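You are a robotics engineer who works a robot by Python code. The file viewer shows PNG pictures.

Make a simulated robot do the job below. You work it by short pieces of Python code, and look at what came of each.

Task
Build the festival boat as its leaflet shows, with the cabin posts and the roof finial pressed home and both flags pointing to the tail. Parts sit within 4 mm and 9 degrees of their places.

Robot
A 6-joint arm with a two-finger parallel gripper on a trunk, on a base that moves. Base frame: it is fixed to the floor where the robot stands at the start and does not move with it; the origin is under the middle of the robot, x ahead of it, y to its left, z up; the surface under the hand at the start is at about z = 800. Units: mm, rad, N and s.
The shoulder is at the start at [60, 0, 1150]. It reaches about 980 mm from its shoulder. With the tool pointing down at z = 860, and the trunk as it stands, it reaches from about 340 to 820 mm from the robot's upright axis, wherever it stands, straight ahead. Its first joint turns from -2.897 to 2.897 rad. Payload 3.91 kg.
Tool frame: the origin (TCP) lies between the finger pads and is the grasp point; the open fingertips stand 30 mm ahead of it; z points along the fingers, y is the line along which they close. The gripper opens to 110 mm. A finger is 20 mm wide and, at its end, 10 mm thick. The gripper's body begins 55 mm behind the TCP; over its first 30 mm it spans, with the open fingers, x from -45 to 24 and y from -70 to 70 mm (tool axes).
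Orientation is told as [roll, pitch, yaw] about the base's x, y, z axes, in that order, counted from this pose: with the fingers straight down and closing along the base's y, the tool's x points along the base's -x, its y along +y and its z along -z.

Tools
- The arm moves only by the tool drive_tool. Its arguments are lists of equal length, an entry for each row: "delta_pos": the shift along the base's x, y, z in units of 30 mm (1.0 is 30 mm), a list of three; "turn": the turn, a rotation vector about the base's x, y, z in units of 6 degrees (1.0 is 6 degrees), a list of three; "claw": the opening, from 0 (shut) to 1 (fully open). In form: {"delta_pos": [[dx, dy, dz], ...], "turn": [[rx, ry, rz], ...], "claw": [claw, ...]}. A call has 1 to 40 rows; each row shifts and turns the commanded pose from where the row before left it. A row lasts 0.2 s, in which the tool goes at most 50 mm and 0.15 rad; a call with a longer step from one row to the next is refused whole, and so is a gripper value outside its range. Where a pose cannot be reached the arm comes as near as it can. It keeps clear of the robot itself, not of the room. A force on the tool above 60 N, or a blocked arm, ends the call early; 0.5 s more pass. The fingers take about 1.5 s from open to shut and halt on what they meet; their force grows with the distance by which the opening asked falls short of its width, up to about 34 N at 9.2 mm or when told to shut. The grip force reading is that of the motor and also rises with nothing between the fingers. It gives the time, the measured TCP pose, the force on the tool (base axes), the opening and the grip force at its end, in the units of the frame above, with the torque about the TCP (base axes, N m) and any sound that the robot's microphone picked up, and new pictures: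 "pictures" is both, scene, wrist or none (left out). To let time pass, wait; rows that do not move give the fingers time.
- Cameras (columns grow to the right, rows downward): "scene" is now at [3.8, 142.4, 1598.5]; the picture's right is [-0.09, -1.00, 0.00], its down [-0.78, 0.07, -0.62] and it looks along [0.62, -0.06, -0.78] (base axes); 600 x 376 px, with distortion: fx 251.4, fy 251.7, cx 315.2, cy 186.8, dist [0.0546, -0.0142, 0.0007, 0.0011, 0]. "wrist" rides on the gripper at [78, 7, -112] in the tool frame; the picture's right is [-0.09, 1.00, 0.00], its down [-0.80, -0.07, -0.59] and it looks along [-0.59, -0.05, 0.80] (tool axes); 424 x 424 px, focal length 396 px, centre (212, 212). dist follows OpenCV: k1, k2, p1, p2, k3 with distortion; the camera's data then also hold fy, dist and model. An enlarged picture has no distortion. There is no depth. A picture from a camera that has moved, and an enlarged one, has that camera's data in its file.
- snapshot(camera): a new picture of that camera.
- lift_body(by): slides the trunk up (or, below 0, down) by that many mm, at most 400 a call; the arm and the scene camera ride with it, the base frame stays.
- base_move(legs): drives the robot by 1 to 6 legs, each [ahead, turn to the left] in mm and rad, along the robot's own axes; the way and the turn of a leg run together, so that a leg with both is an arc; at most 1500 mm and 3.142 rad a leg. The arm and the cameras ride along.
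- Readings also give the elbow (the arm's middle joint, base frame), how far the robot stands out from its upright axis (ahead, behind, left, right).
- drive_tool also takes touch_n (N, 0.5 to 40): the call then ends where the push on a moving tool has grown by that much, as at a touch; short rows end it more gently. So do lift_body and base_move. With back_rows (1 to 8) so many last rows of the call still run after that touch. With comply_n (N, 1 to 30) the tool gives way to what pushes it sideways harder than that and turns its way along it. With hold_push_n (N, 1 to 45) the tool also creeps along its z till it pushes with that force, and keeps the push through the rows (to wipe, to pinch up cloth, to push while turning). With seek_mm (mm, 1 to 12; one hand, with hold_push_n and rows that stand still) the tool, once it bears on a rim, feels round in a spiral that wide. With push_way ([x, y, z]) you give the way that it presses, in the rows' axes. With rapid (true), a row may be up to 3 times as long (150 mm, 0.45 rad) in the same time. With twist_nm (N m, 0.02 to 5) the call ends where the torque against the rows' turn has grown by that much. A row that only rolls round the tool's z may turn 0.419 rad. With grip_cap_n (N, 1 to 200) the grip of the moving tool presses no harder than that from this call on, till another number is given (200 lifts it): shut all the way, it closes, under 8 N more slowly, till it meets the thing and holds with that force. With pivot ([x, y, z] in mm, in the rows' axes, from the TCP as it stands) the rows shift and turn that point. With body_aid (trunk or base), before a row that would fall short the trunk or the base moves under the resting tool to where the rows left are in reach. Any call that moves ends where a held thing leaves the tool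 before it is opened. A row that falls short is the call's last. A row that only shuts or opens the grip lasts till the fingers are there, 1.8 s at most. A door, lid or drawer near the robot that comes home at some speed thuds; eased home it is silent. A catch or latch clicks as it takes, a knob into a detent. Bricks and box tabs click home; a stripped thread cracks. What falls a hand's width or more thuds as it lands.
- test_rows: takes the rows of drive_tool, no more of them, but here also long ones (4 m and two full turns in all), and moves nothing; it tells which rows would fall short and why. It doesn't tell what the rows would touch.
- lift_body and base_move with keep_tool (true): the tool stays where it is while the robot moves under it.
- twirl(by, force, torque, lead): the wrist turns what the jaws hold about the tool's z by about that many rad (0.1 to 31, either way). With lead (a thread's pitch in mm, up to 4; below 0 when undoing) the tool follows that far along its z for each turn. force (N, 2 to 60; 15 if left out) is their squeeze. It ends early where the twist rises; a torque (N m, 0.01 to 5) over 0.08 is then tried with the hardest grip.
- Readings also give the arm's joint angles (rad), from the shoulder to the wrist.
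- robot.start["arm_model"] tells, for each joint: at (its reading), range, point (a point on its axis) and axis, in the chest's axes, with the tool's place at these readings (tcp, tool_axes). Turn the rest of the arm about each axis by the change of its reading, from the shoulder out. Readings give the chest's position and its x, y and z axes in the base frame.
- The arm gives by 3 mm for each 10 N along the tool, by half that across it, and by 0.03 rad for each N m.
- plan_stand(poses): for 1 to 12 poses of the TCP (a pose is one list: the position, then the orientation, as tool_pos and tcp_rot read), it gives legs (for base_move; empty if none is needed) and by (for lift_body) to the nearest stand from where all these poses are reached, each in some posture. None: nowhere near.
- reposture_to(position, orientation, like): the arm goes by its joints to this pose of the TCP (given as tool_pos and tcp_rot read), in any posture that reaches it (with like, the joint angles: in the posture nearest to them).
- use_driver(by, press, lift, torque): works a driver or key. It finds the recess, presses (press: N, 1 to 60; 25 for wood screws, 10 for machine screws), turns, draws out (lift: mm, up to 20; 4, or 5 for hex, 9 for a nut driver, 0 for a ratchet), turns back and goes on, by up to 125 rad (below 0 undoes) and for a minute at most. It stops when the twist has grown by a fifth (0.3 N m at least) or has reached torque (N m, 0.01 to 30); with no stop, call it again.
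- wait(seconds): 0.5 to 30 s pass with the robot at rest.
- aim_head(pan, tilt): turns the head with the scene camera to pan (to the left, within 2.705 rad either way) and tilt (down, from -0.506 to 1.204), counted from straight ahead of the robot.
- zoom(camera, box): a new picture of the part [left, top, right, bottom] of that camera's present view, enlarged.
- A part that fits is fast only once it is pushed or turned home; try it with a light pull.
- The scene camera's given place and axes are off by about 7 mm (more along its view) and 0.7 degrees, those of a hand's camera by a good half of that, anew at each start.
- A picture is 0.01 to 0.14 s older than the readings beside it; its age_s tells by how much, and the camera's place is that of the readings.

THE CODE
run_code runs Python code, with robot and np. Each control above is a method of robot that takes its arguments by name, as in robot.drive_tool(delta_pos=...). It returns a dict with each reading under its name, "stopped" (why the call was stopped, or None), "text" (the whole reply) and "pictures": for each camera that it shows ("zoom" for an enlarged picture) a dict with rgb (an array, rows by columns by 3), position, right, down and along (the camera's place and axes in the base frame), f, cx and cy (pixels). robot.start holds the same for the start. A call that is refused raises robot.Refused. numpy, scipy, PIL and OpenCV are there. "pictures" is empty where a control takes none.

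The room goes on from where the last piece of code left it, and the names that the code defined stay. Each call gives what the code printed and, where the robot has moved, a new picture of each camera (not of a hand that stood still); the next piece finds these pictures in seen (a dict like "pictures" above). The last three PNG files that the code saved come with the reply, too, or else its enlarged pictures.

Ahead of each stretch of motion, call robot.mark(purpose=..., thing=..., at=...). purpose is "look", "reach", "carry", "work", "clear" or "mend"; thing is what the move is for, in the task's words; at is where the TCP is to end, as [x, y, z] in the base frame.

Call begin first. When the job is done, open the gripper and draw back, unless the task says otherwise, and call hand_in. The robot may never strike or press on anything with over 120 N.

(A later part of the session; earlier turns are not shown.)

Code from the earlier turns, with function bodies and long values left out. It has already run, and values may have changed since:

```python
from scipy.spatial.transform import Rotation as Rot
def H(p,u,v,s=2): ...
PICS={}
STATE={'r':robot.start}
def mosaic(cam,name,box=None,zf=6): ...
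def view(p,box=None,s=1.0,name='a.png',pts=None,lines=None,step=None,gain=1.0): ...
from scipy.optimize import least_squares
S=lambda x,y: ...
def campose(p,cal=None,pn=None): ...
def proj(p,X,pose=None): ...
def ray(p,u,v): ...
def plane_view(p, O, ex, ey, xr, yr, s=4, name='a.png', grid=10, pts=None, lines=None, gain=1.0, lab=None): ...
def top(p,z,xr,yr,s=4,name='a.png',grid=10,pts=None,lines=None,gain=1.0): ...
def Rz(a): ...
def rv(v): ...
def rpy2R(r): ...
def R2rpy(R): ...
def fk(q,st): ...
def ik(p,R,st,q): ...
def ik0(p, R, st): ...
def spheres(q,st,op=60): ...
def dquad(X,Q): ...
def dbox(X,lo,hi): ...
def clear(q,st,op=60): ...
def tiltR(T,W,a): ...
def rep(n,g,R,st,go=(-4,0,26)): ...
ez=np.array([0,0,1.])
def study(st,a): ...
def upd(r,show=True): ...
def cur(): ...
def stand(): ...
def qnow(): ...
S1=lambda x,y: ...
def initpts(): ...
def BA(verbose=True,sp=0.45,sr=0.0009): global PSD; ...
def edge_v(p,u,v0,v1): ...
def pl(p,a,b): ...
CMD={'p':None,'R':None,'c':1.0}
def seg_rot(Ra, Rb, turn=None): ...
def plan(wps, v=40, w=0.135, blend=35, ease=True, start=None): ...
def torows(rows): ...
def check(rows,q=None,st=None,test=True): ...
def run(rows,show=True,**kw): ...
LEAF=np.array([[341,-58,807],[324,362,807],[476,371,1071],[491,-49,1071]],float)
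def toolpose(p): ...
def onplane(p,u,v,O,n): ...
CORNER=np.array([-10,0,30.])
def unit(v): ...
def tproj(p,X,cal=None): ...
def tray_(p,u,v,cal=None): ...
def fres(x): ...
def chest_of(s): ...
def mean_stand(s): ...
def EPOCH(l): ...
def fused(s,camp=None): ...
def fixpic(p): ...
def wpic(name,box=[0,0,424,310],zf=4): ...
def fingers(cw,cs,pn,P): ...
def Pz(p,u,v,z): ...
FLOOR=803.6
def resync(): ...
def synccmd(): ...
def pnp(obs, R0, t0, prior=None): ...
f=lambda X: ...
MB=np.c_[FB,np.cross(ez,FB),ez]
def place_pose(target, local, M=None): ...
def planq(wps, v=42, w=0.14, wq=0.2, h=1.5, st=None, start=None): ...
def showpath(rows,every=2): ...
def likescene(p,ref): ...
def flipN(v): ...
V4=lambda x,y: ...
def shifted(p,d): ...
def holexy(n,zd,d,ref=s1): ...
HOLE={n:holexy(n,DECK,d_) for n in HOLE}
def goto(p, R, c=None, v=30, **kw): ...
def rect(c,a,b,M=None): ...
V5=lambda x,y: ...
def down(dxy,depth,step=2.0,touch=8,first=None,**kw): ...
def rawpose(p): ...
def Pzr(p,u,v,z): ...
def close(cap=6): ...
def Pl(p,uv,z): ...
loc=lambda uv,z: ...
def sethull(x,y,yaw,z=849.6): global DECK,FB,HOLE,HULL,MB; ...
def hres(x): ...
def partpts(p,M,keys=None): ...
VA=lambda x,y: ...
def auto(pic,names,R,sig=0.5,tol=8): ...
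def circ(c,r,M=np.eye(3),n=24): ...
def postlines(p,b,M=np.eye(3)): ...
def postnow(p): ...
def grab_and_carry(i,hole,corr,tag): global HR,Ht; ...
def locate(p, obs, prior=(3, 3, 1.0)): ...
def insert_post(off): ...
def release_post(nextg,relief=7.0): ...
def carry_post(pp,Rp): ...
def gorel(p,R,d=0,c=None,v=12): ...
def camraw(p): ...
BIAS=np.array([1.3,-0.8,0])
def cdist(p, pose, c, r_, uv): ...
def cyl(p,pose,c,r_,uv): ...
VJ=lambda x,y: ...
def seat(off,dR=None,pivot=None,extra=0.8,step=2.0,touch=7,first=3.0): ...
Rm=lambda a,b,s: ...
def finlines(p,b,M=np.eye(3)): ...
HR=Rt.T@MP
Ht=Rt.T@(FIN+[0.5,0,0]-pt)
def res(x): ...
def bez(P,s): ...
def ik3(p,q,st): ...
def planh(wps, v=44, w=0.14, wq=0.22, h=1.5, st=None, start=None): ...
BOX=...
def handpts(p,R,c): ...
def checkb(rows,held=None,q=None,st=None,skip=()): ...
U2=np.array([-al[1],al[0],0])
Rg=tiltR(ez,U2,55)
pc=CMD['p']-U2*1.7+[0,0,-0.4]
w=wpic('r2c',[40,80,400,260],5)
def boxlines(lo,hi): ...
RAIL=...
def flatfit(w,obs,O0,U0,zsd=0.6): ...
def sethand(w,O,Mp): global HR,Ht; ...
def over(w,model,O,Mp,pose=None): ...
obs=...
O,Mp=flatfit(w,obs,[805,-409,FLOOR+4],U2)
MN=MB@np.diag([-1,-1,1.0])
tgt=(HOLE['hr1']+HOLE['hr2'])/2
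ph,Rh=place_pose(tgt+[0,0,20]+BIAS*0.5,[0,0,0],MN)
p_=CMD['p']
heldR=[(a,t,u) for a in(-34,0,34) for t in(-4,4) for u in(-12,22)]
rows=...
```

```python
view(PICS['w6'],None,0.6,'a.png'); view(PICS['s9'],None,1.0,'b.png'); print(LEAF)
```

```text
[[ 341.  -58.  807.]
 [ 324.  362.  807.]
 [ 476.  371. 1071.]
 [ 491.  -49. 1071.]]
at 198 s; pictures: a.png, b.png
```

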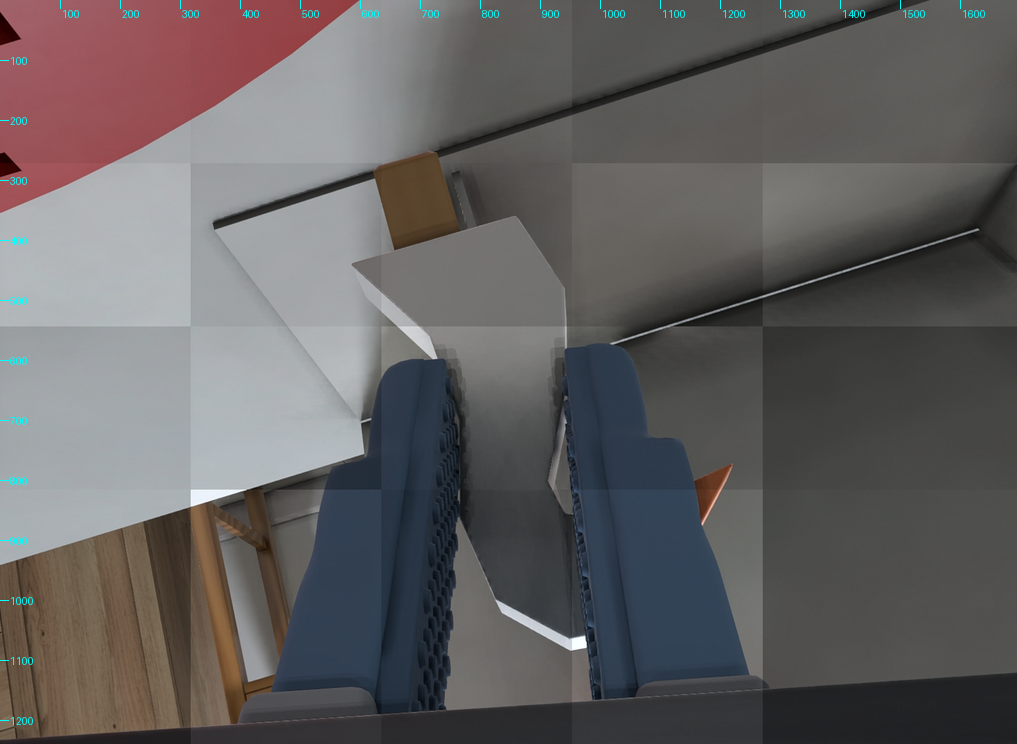

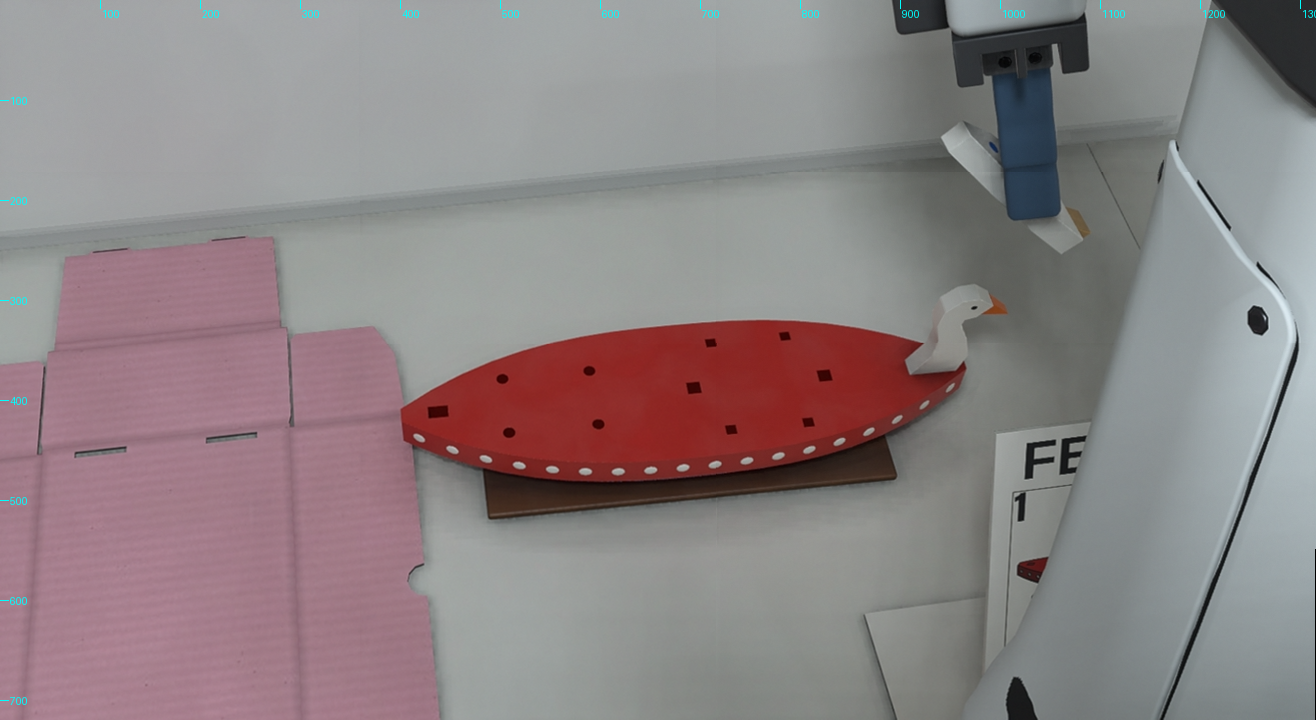

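```python
robot.mark(purpose='carry',thing='first rail',at=[float(x) for x in ph-[0,0,20]])
r=run(rows)
w=wpic('r2d',[0,0,424,260],4); sP=mosaic('scene','sP',[190,160,300,235]); likescene(sP,PICS['sD'])
O,Mp=postnow(w); print(O,Mp)
HL_=[proj(w,rect(HOLE[k],a,a),rawpose(w)) for k,a in (('hr1',3.25),('hr2',3.25),('hM',4.2),('hF',4.2),('hr3',3.25),('hr4',3.25))]
view(w,None,1.0,'a.png',lines=over(w,RAIL,O,Mp)+HL_,gain=1.3); view(sP,None,2.0,'b.png',gain=1.2)
```

```text
t=205.1 stop: None | p [663.6 414.8 907. ] rpy [-0.003, -0.605, 0.009] F [-0.6, 0.1, -0.6] M [0.01, 0.02, 0.0] open 66.7 gf 31.2
    joints allow a turn about the tool's z of: [0.524, -5.411]
   err p [0.99 0.03 0.17] rot mrad [5.4  2.57 1.98] q [-0.72  0.89  1.87 -1.81  0.4   2.46]
[686.18 414.72 869.93] [[-0.01 -1.    0.  ]
 [ 1.   -0.01 -0.01]
 [ 0.01  0.    1.  ]]
at 205 s; pictures: scene, wrist, a.png, b.png
```

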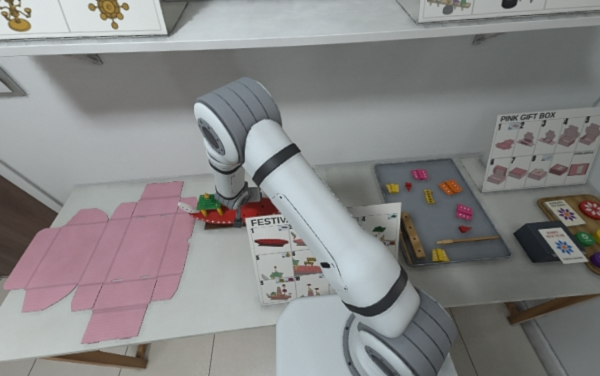

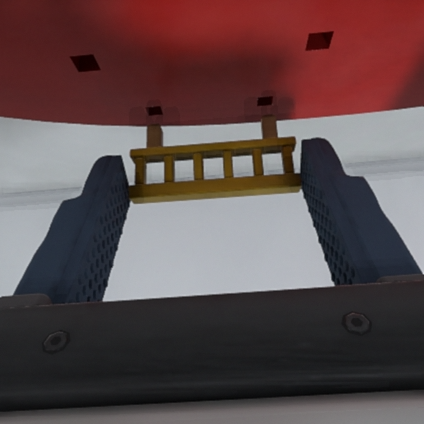

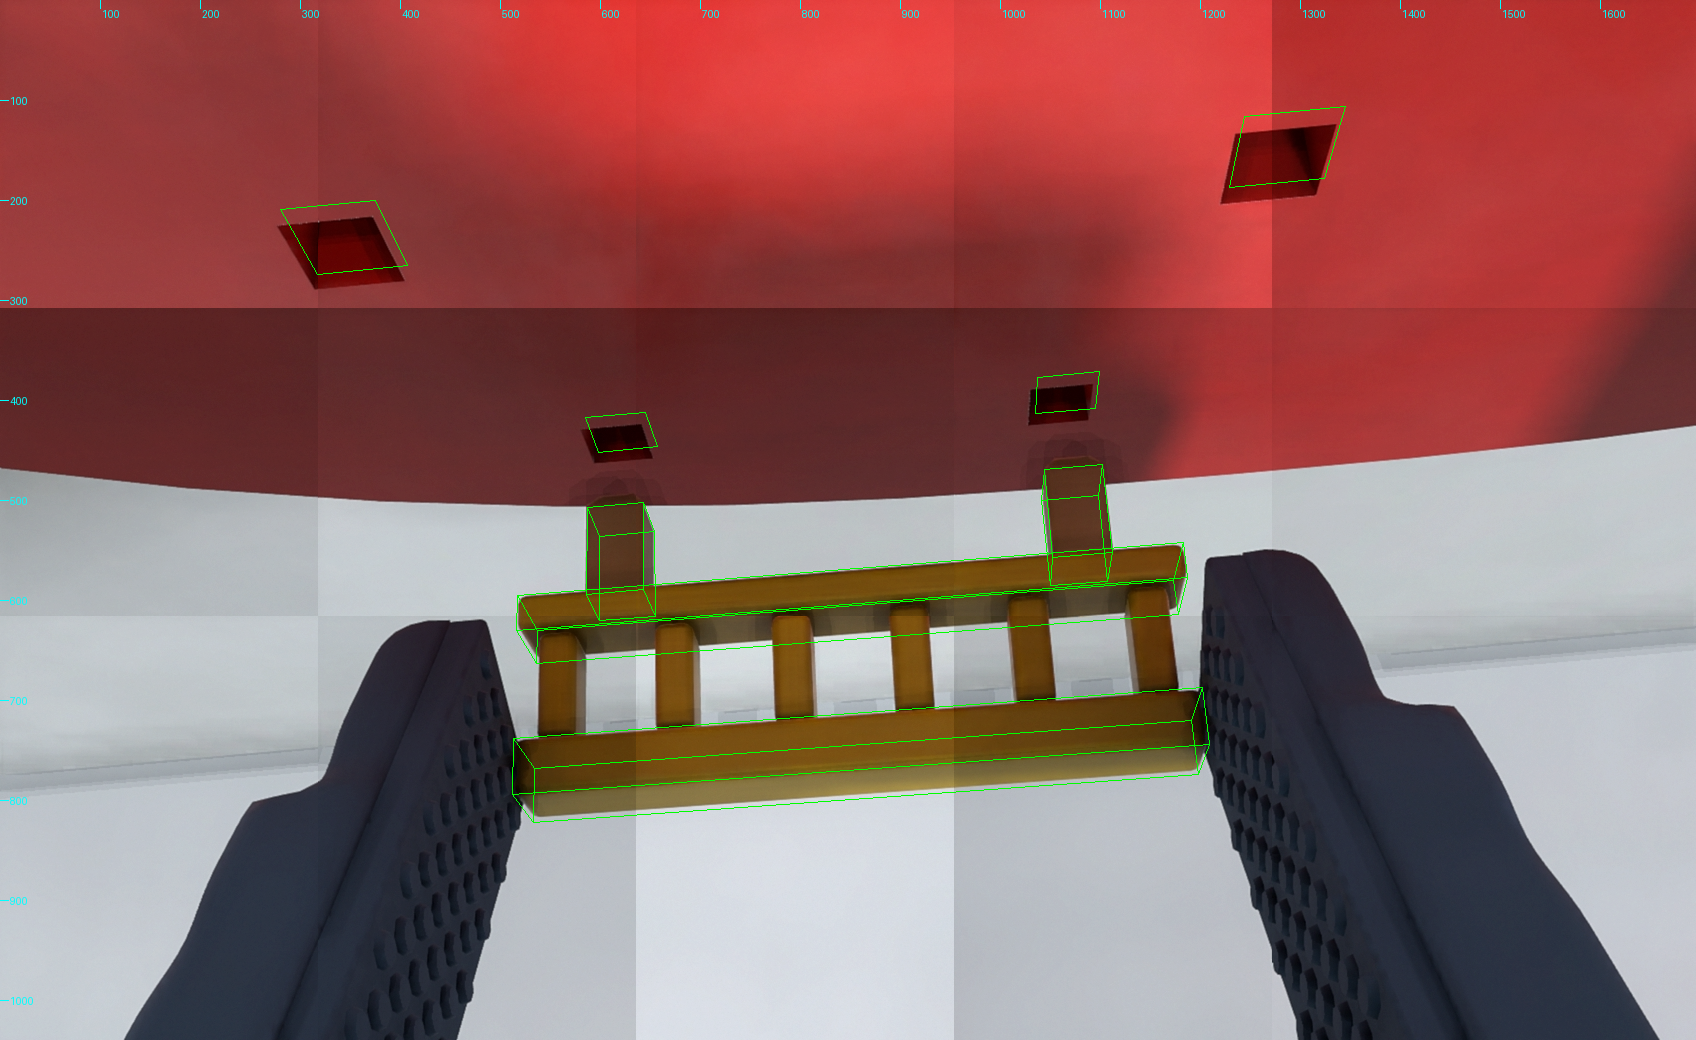

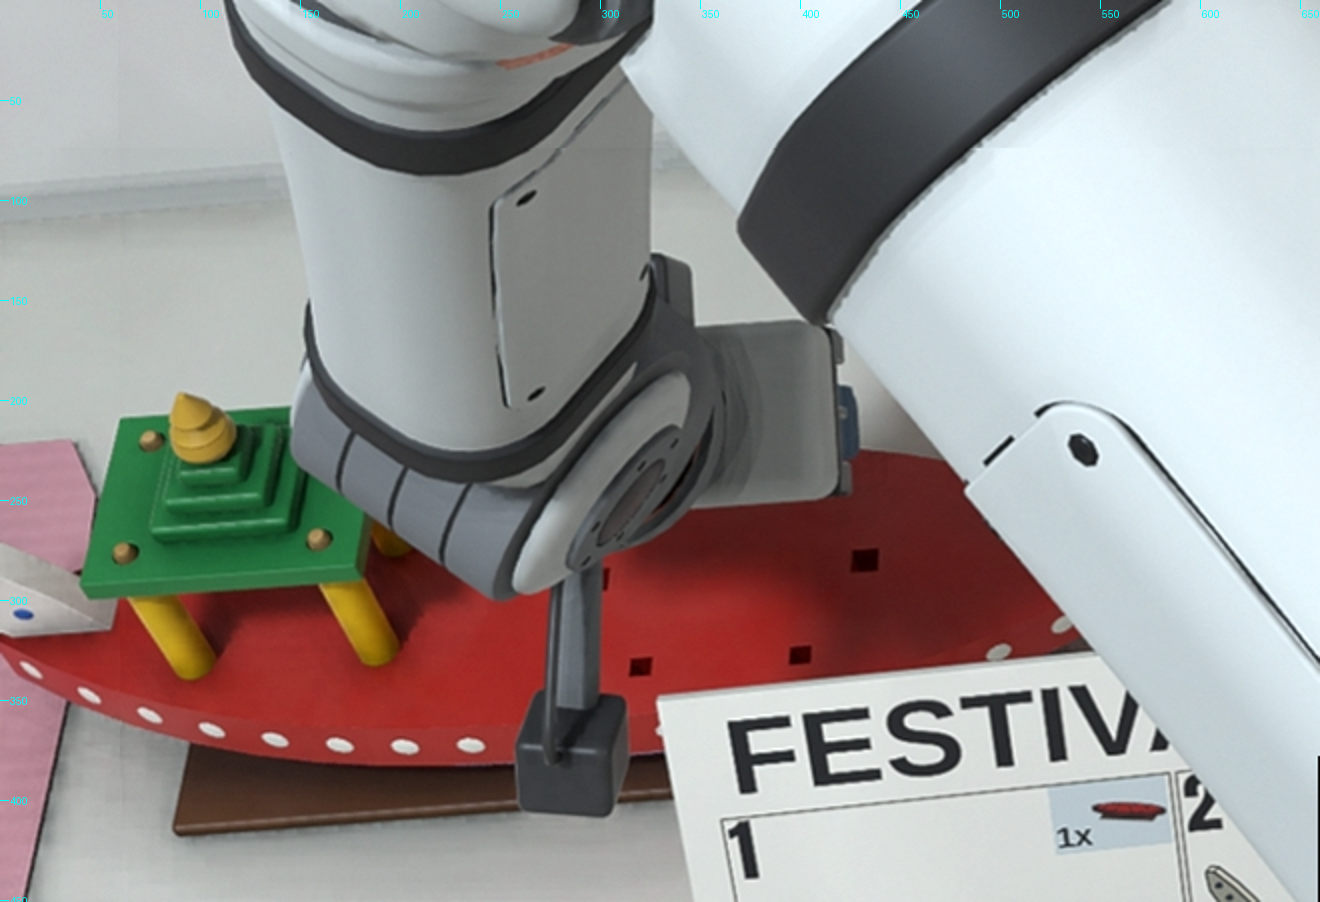

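```python
def quadc(q):
    q=np.array(q,float); h=np.c_[q,np.ones(4)]; x=np.cross(np.cross(h[0],h[2]),np.cross(h[1],h[3])); return x[:2]/x[2]
def locate6(p,obs,sp=(3,3,1.0),sr=0.003,sig=1.0):
    o,R=rawpose(p); pt=p['tool'][0]
    def pose(x): E=rv(x[3:]/1000); return pt+E@(o-pt)+x[:3],E@R
    def res(x): return np.r_[np.concatenate([(proj(p,X,pose(x))[0]-np.array(uv))/sig for X,uv in obs]),x[:3]/np.array(sp),x[3:]/1000/sr]
    s=least_squares(res,np.zeros(6)); print('locate6',s.x,'res',(s.fun[:-6]*sig).round(1),'sd',np.sqrt(np.diag(np.linalg.inv(s.jac.T@s.jac))))
    E=rv(s.x[3:]/1000); return (pt+s.x[:3],E@p['tool'][1]),pose(s.x)
obs=[(HOLE['hF'],quadc([(278,227),(373,217),(405,281),(315,289)])),(HOLE['hM'],quadc([(1235,134),(1337,124),(1316,195),(1221,204)])),(HOLE['hr2'],quadc([(581,429),(642,424),(653,458),(595,463)])),(HOLE['hr1'],quadc([(1030,390),(1093,384),(1088,420),(1028,425)]))]
for sp in ((3,3,0.3),(3,3,2.0)):
    (pt,Rt),cp=locate6(w,obs,sp)
    O=pt+Rt@Ht; Mp=Rt@HR
    print([O+Mp@[a,0,-12]-HOLE[k] for a,k in((24,'hr1'),(-24,'hr2'))],Rot.from_matrix(MN@Mp.T).as_rotvec())
```

```text
locate6 [-1.37  0.64 -0.52  0.54 -0.77  0.99] res [ 0.5 -0.5 -1.  -0.1  0.   0.1  0.6 -0.1] sd [0.19 0.14 0.12 2.   2.31 2.1 ]
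[array([-0.06,  0.28,  7.98]), array([0.12, 0.28, 7.66])] [-0.01 -0.   -0.  ]
locate6 [-1.28  0.65 -0.62  0.43 -1.1   0.86] res [-0.  -0.3 -0.5 -0.  -0.1  0.3  0.8  0.1] sd [0.19 0.14 0.14 2.   2.31 2.1 ]
[array([0.05, 0.27, 7.88]), array([0.22, 0.27, 7.57])] [-0.01 -0.   -0.  ]
at 205 s; pictures: none, as the robot has not moved
```

```python
r=seat([-0.05,-0.25,-19.8],extra=1.5,step=2.2,touch=7)
w=wpic('r2e',[60,40,360,230],5); O,Mp=postnow(w); print(O)
view(w,None,1.0,'a.png',lines=over(w,RAIL,O,Mp),gain=1.5)
```

```text
t=207.3 stop: None | p [663.9 414.5 887.7] rpy [-0.002, -0.609, 0.007] F [1.2, 0.6, 2.1] M [-0.05, -0.09, 0.0] open 66.7 gf 32.0
    joints allow a turn about the tool's z of: [0.524, -5.411]
   err p [ 1.34 -0.02  2.17] rot mrad [ 6.25 -1.43  0.56] q [-0.72  0.94  1.86 -1.87  0.41  2.53]
   moved [  0.14  -0.14 -19.63] wanted [ -0.05  -0.25 -19.8 ]
[686.34 414.54 850.17]
at 207 s; pictures: scene, wrist, a.png
```

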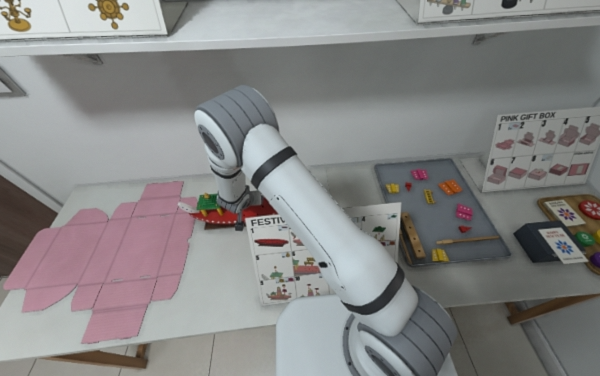

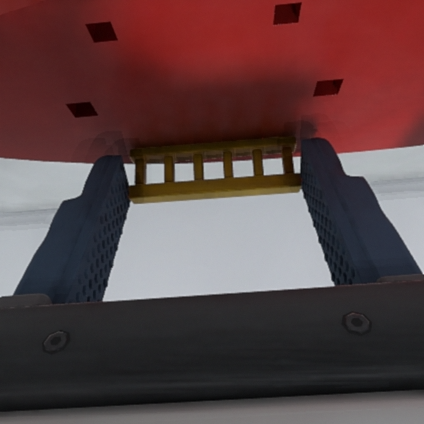

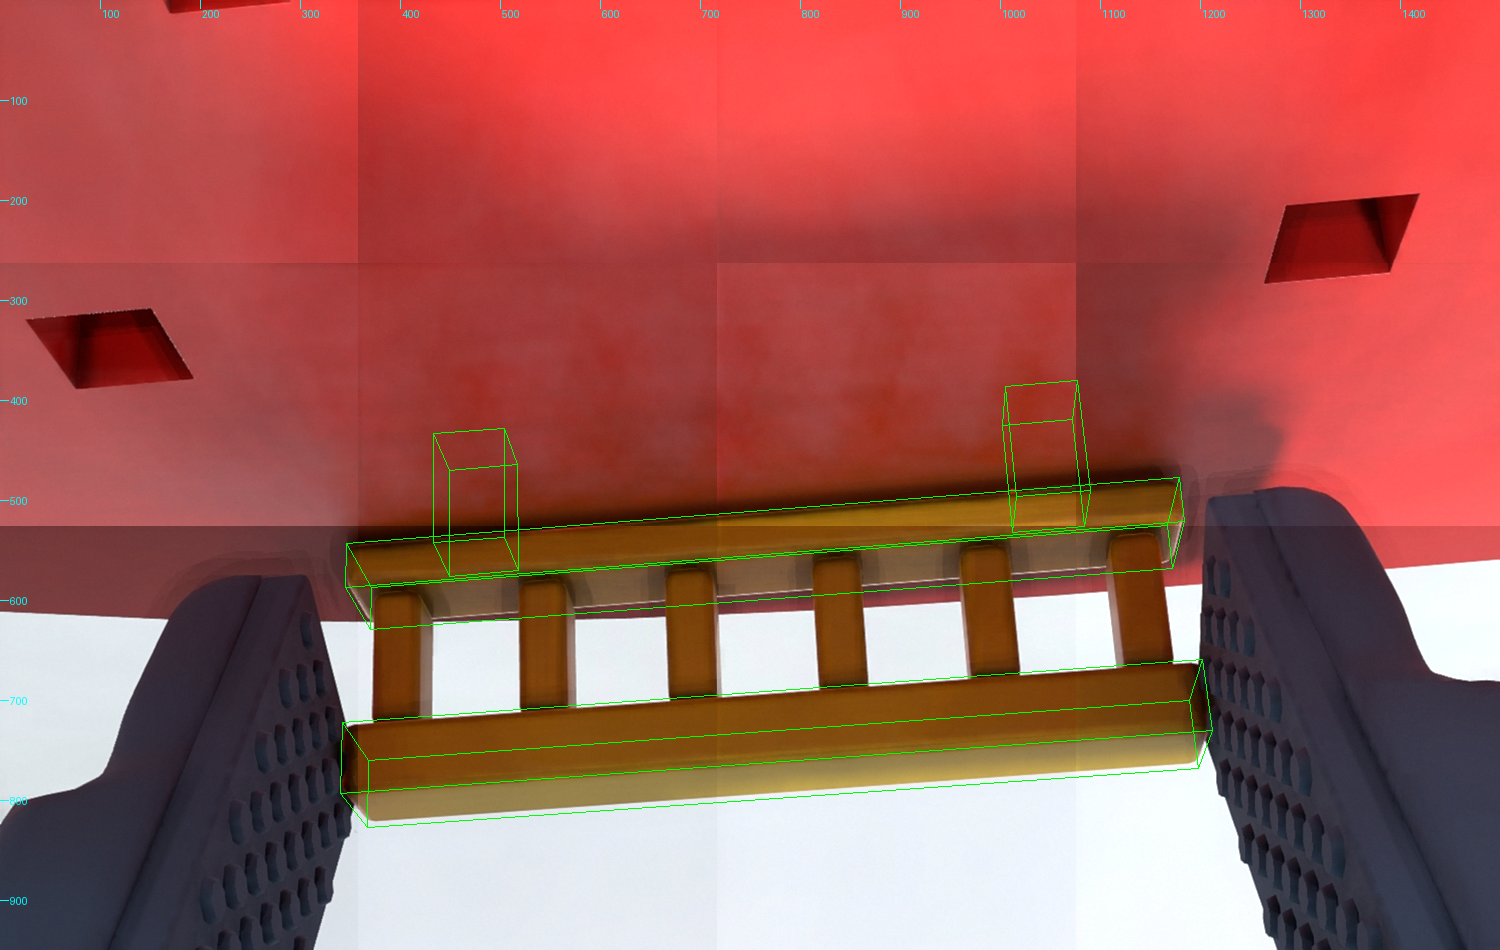

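```python
BOX['railF']=([680,380,849],[690,450,872])
U1=unit(np.array([0.113,0.994,0])); Rg=tiltR(ez,U1,55)
tb=np.array([676.5,-273.0,FLOOR+1.0]); pg=tb-Rg@CORNER
pnow=CMD['p'].copy(); Rn=CMD['R']; c=0.73
rel=[(pnow+[0,0,1.5],Rn,c),(pnow+[0,0,1.5],Rn,c)]
s0=(rel[-1][0],Rn,c,qnow())
rows=planh([('l',s0[0]+[-4,0,32],Rn,c,None,None,28),('h',[s0[0]+[0,-10,170],[690,200,1060],[700,-230,1020],pg+[0,0,70]],Rg,c,(0.05,0.95)),('l',pg+[0,0,22],Rg,c,None,None,30)],start=s0)
check(rows); checkb(rows); showpath(rows)
```

```text
rows 24 end q [ 0.31  1.18  1.61 -1.49  0.94 -0.44] lim 0.40 dq 0.17 err 0.0 minbend 0.41 {'leaf': 26, 'shelf': 55}
  test: every row is in reach
  near: {'head': (28, 0), 'cabin': (21, 0), 'hull': (17, 0), 'table': (24, 23), 'railF': (6, 0)}
[661. 415. 896.] [ 0.57 -0.   -0.82] [-0.82 -0.01 -0.57] 0.73
[660. 405. 955.] [ 0.6 -0.  -0.8] [-0.8  -0.06 -0.6 ] 0.73
[665. 371. 992.] [ 0.63 -0.06 -0.77] [-0.74 -0.32 -0.59] 0.73
[ 671.  312. 1017.] [ 0.64 -0.16 -0.75] [-0.69 -0.54 -0.48] 0.73
[ 677.  233. 1029.] [ 0.62 -0.3  -0.73] [-0.66 -0.7  -0.27] 0.73
[ 682.  146. 1031.] [ 0.55 -0.44 -0.71] [-0.65 -0.76 -0.04] 0.73
[ 686.   59. 1025.] [ 0.45 -0.57 -0.69] [-0.64 -0.74  0.2 ] 0.73
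[ 688.  -27. 1012.] [ 0.32 -0.67 -0.67] [-0.59 -0.69  0.41] 0.73
[ 689. -112.  992.] [ 0.19 -0.75 -0.64] [-0.5  -0.63  0.6 ] 0.73
[ 687. -191.  962.] [ 0.05 -0.79 -0.61] [-0.32 -0.59  0.75] 0.73
[ 682. -243.  920.] [-0.07 -0.82 -0.58] [-0.1  -0.57  0.82] 0.73
[ 679. -254.  862.] [-0.09 -0.81 -0.57] [-0.06 -0.57  0.82] 0.73
at 207 s; pictures: scene, wrist
```

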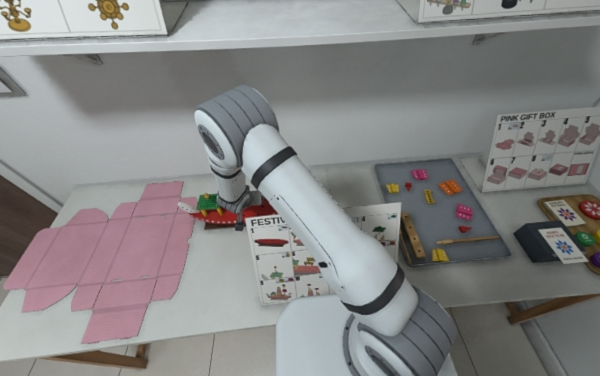

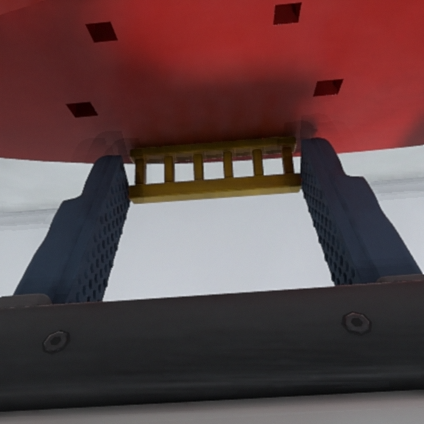

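```python
robot.mark(purpose='clear',thing='first rail',at=[float(x) for x in rows[1][0]])
run(rel+rows[:2],show=False)
robot.mark(purpose='reach',thing='second rail',at=[float(x) for x in pg])
r=run(rows[2:])
w=wpic('r1a',[40,60,400,280],4); sO=mosaic('scene','sO2',[170,165,290,235]); likescene(sO,PICS['sD'])
view(w,None,1.0,'a.png',gain=1.3); view(sO,None,2.0,'b.png',gain=1.2)
```

```text
t=213.7 stop: None | p [ 679.1 -253.4  851.8] rpy [0.005, 0.959, 1.464] F [0.4, -0.1, 0.3] M [0.0, 0.02, 0.02] open 80.9 gf 0.0
    joints allow a turn about the tool's z of: [3.316, -2.443]
   err p [ 0.47  0.88 -0.2 ] rot mrad [1.24 2.75 2.31] q [ 0.31  1.18  1.6  -1.49  0.94 -0.45]
at 214 s; pictures: scene, wrist, a.png, b.png
```

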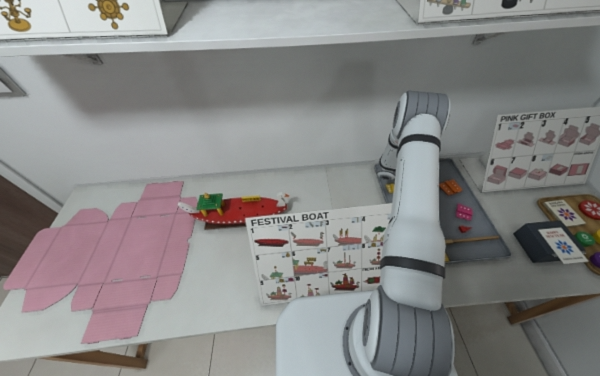

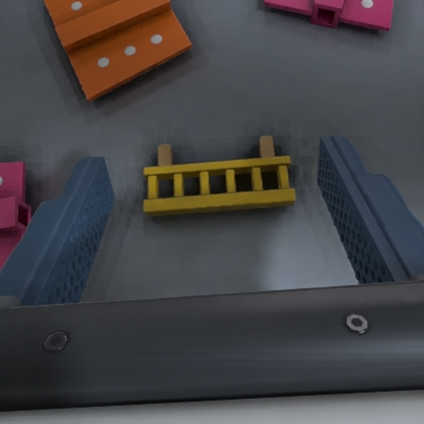

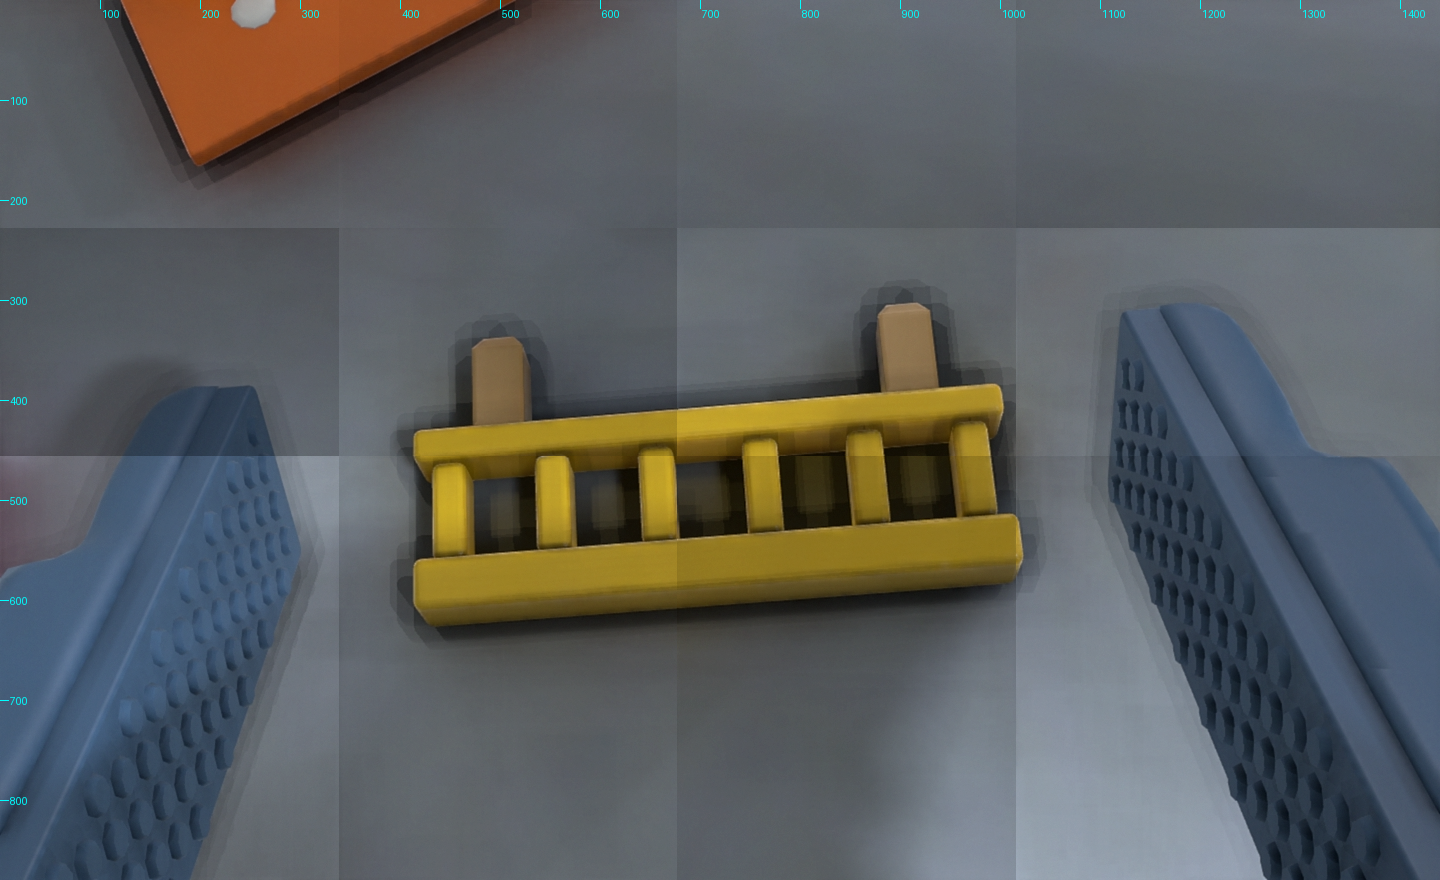

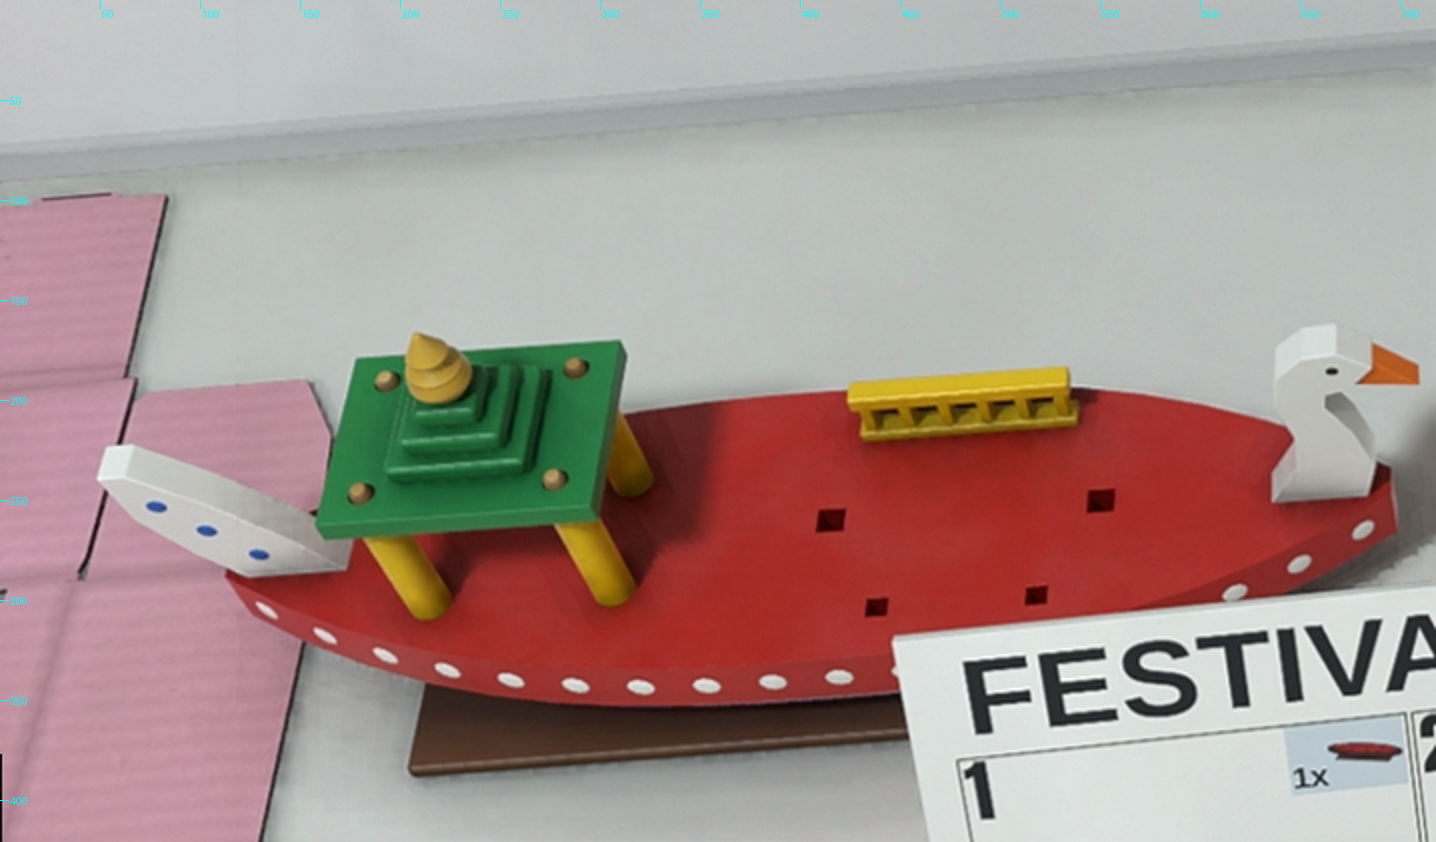

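```python
obs=[((27,3,-10.3),(931,312)),((21,3,-10.3),(877,317)),((-21,3,-10.3),(524,347)),((-27,3,-10.3),(472,351)),((34,4,0),(1001,383)),((-34,4,0),(413,431)),((-34,-4,22),(433,628)),((34,-4,22),(1012,583)),((-34,4,16),(413,560)),((34,4,16),(1019,513))]
O,Mp=flatfit(w,obs,[674.5,-292,FLOOR+4],U1); print(O,Mp[:,2])
U1=Mp[:,2]; Rg=tiltR(ez,U1,55)
tb=O+U1*18.5+[0,0,-4+1.3]; pg=tb-Rg@CORNER
def descend(pg,Rg,c,hs=(14,8,4,1.5,0),touch=6):
    pt,Rt=fused(STATE['r']); dp=CMD['p']-pt; R=Rg@Rt.T@CMD['R']
    r=run([(pg+0.7*dp+[0,0,z],R,c) for z in hs],touch_n=touch); print('   off',fused(r)[0]-pg); return r
if abs(O[2]-FLOOR-4)<1.5:
    r=descend(pg,Rg,0.73)
    if not r['stopped']:
        r=close(6)
        w=wpic('r1c',[40,80,400,260],5); view(w,None,1.0,'a.png',gain=1.4)
```

```text
flatfit [-0.11 -0.52 -1.07  0.31] res px [-1.9 -0.1  0.9 -0.8 -0.6 -0.8  1.4 -0.6 -0.3 -1.   0.4 -0.6 -3.4  2.9  3.6  3.1  0.6 -1.  -0.9 -1.5]
[ 674.39 -292.52  806.53] [0.11 0.99 0.  ]
t=215.2 stop: None | p [ 679.1 -256.4  829.9] rpy [0.005, 0.955, 1.464] F [0.1, -0.2, 0.0] M [-0.01, 0.02, 0.02] open 80.9 gf 0.1
    joints allow a turn about the tool's z of: [3.316, -2.443]
   err p [ 1.2  -0.76  0.57] rot mrad [7.72 5.03 0.37] q [ 0.32  1.23  1.57 -1.5   0.94 -0.43]
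   off [ 0.83 -0.98  0.86]
t=217.6 stop: None | p [ 679.2 -256.   829.5] rpy [0.004, 0.963, 1.459] F [0.3, 0.3, 1.5] M [-0.02, 0.0, -0.03] open 66.7 gf 31.9
    mean force: [0.02, -0.04, 1.09] / joints allow a turn about the tool's z of: [3.316, -2.443]
   err p [ 1.3  -0.36  0.17] rot mrad [-0.28  5.32 -3.83] q [ 0.31  1.23  1.57 -1.51  0.94 -0.43]
at 218 s; pictures: scene, wrist, a.png
```

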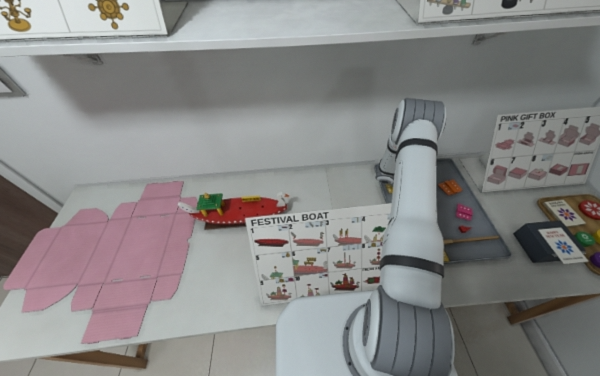

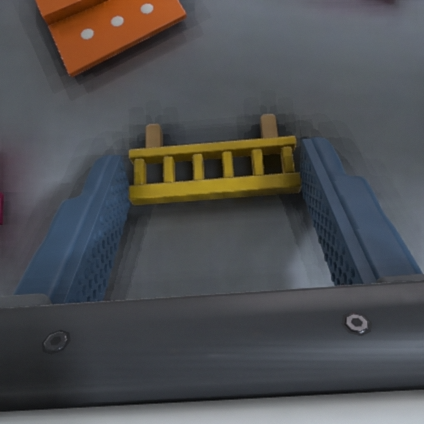

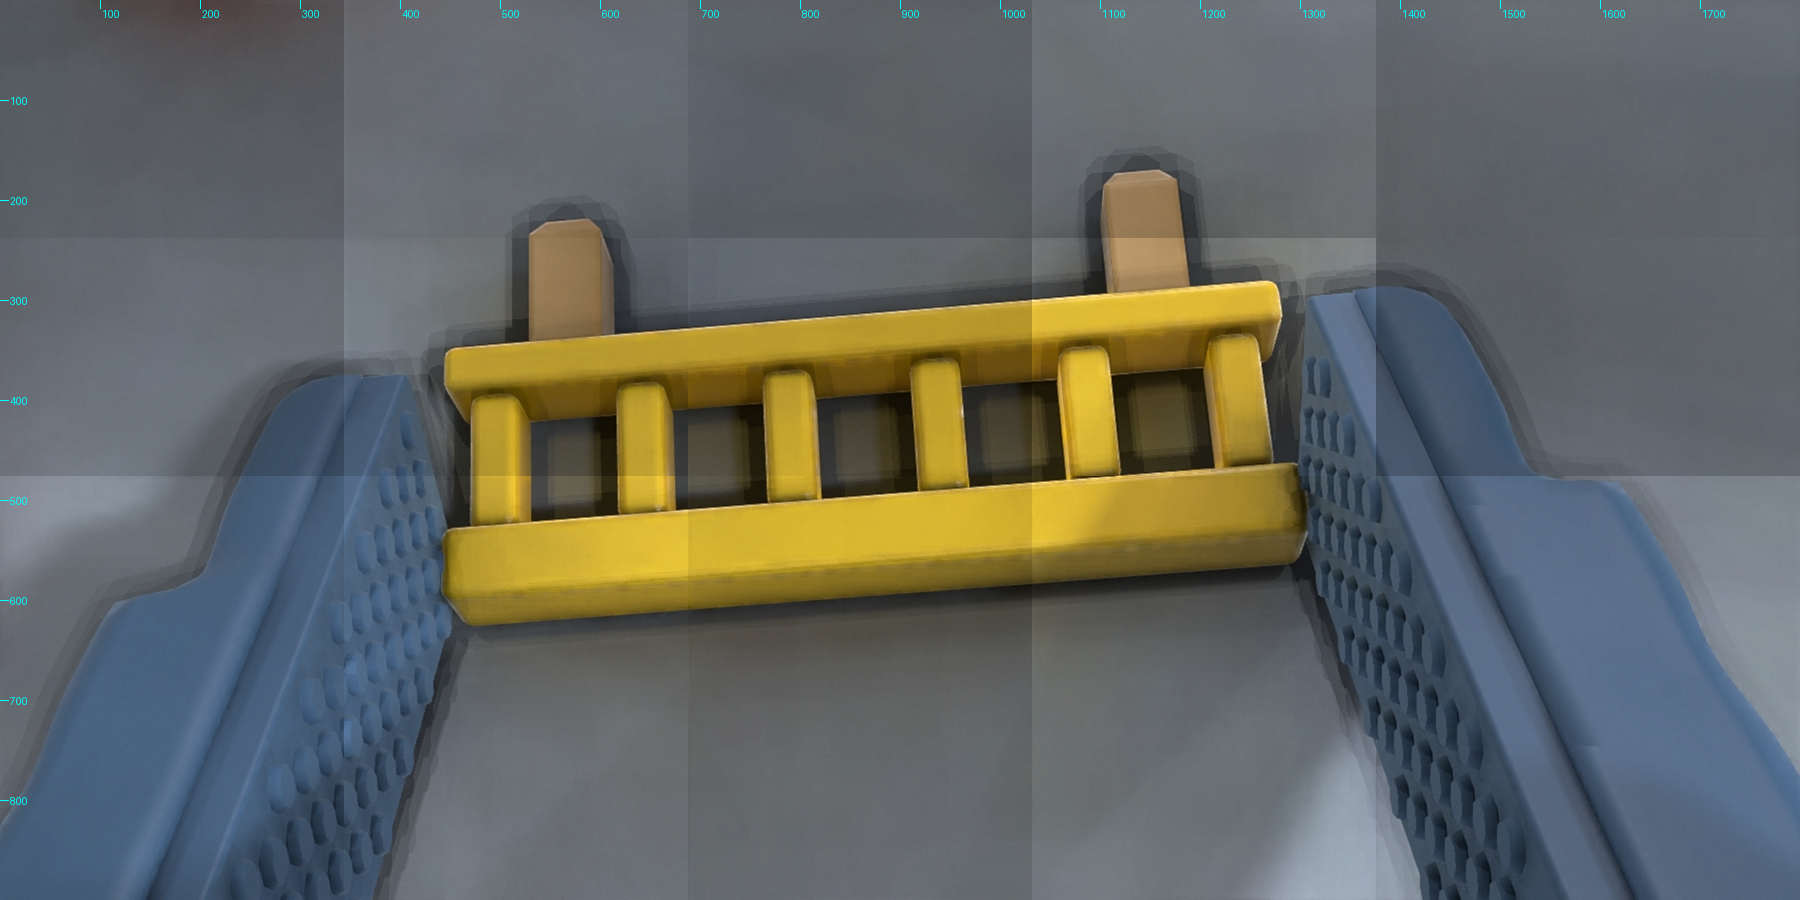

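```python
obs=[((27,3,-10.3),(1177,180)),((21,3,-10.3),(1103,187)),((-21,3,-10.3),(601,231)),((-27,3,-10.3),(529,236)),((34,4,0),(1277,280)),((-34,4,0),(444,350)),((-34,-4,22),(466,628)),((34,-4,22),(1299,565)),((-34,4,16),(443,529)),((34,4,16),(1300,461))]
O,Mp=flatfit(w,obs,O,U1); sethand(w,O,Mp)
tgt=(HOLE['hr3']+HOLE['hr4'])/2
ph,Rh=place_pose(tgt+[0,0,20]+np.array([1.3,-0.7,0.5]),[0,0,0],MB)
resync(); p_=CMD['p']
rows=planh([('l',p_+[0,1,30],None,0.0,None,None,20),('h',[p_+[-5,10,160],[650,50,1020],[630,400,1050],ph+[0,0,45]],Rh,0.0,(0.05,0.95)),('l',ph,Rh,0.0,None,None,22)])
check(rows); checkb(rows,heldR); showpath(rows)
```

```text
flatfit [ 0.63 -0.45  0.09 -0.25] res px [-2.1  1.5 -0.7  0.8  0.5 -0.1  2.   1.  -0.2 -2.2  0.2 -2.6  0.7  3.5 -1.2  2.8 -1.5 -2.1  2.3 -2.3]
Ht [ 2.4   0.06 43.52]
[[-0.    0.82 -0.57]
 [ 1.    0.    0.  ]
 [ 0.   -0.57 -0.82]]
rows 24 end q [-0.51  1.18  1.14  0.29  1.37 -2.76] lim 0.24 dq 0.17 err 0.0 minbend 0.94 {'wall': 61, 'shelf': 35}
  test: every row is in reach
  near: {'head': (37, 23), 'cabin': (27, 23), 'hull': (28, 23), 'table': (8, 0), 'railF': (37, 23), 'part-head': (19, 16), 'part-hull': (8, 23), 'part-table': (5, 0)}
[ 679. -256.  836.] [-0.09 -0.82 -0.57] [-0.06 -0.57  0.82] 0.0
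[ 678. -244.  888.] [-0.11 -0.81 -0.57] [-0.04 -0.57  0.82] 0.0
[ 671. -181.  944.] [-0.2  -0.77 -0.61] [ 0.14 -0.64  0.76] 0.0
[ 664. -101.  975.] [-0.25 -0.71 -0.66] [ 0.33 -0.7   0.63] 0.0
[658. -16. 994.] [-0.27 -0.66 -0.7 ] [ 0.5  -0.72  0.48] 0.0
[ 652.   70. 1006.] [-0.29 -0.59 -0.75] [ 0.65 -0.7   0.3 ] 0.0
[ 647.  156. 1012.] [-0.31 -0.51 -0.8 ] [ 0.77 -0.62  0.1 ] 0.0
[ 643.  242. 1013.] [-0.34 -0.41 -0.85] [ 0.86 -0.5  -0.1 ] 0.0
[ 640.  318. 1006.] [-0.4  -0.28 -0.87] [ 0.89 -0.34 -0.3 ] 0.0
[639. 375. 991.] [-0.48 -0.13 -0.86] [ 0.87 -0.16 -0.46] 0.0
[642. 410. 959.] [-0.57 -0.01 -0.82] [ 0.82 -0.   -0.57] 0.0
[643. 414. 915.] [-0.57 -0.01 -0.82] [ 0.82  0.01 -0.57] 0.0
at 218 s; pictures: scene, wrist
```

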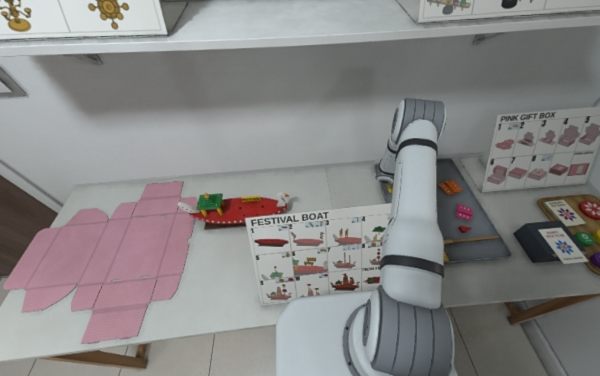

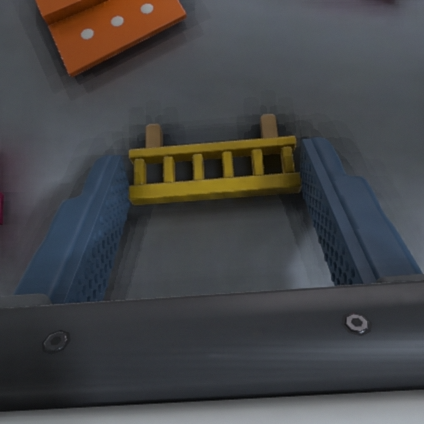

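```python
robot.mark(purpose='carry',thing='second rail',at=[float(x) for x in ph-[0,0,20]])
r=run(rows)
w=wpic('r1d',[0,0,424,260],4)
O,Mp=postnow(w); print(O,Mp)
HL_=[proj(w,rect(HOLE[k],a,a),rawpose(w)) for k,a in (('hM',4.2),('hF',4.2),('hr3',3.25),('hr4',3.25))]
view(w,None,1.0,'a.png',lines=over(w,RAIL,O,Mp)+HL_,gain=1.3)
```

```text
t=222.7 stop: None | p [643.7 414.8 908. ] rpy [0.001, -0.612, -3.134] F [0.1, 0.6, 0.1] M [-0.05, -0.03, -0.03] open 67.2 gf 31.6
    joints allow a turn about the tool's z of: [5.76, -0.175]
   err p [0.7  0.49 0.81] rot mrad [-0.27  3.71 -3.64] q [-0.51  1.18  1.14  0.29  1.37 -2.76]
[620.14 414.09 871.32] [[ 0.01  1.    0.  ]
 [-1.    0.01  0.  ]
 [ 0.   -0.    1.  ]]
at 223 s; pictures: scene, wrist, a.png
```

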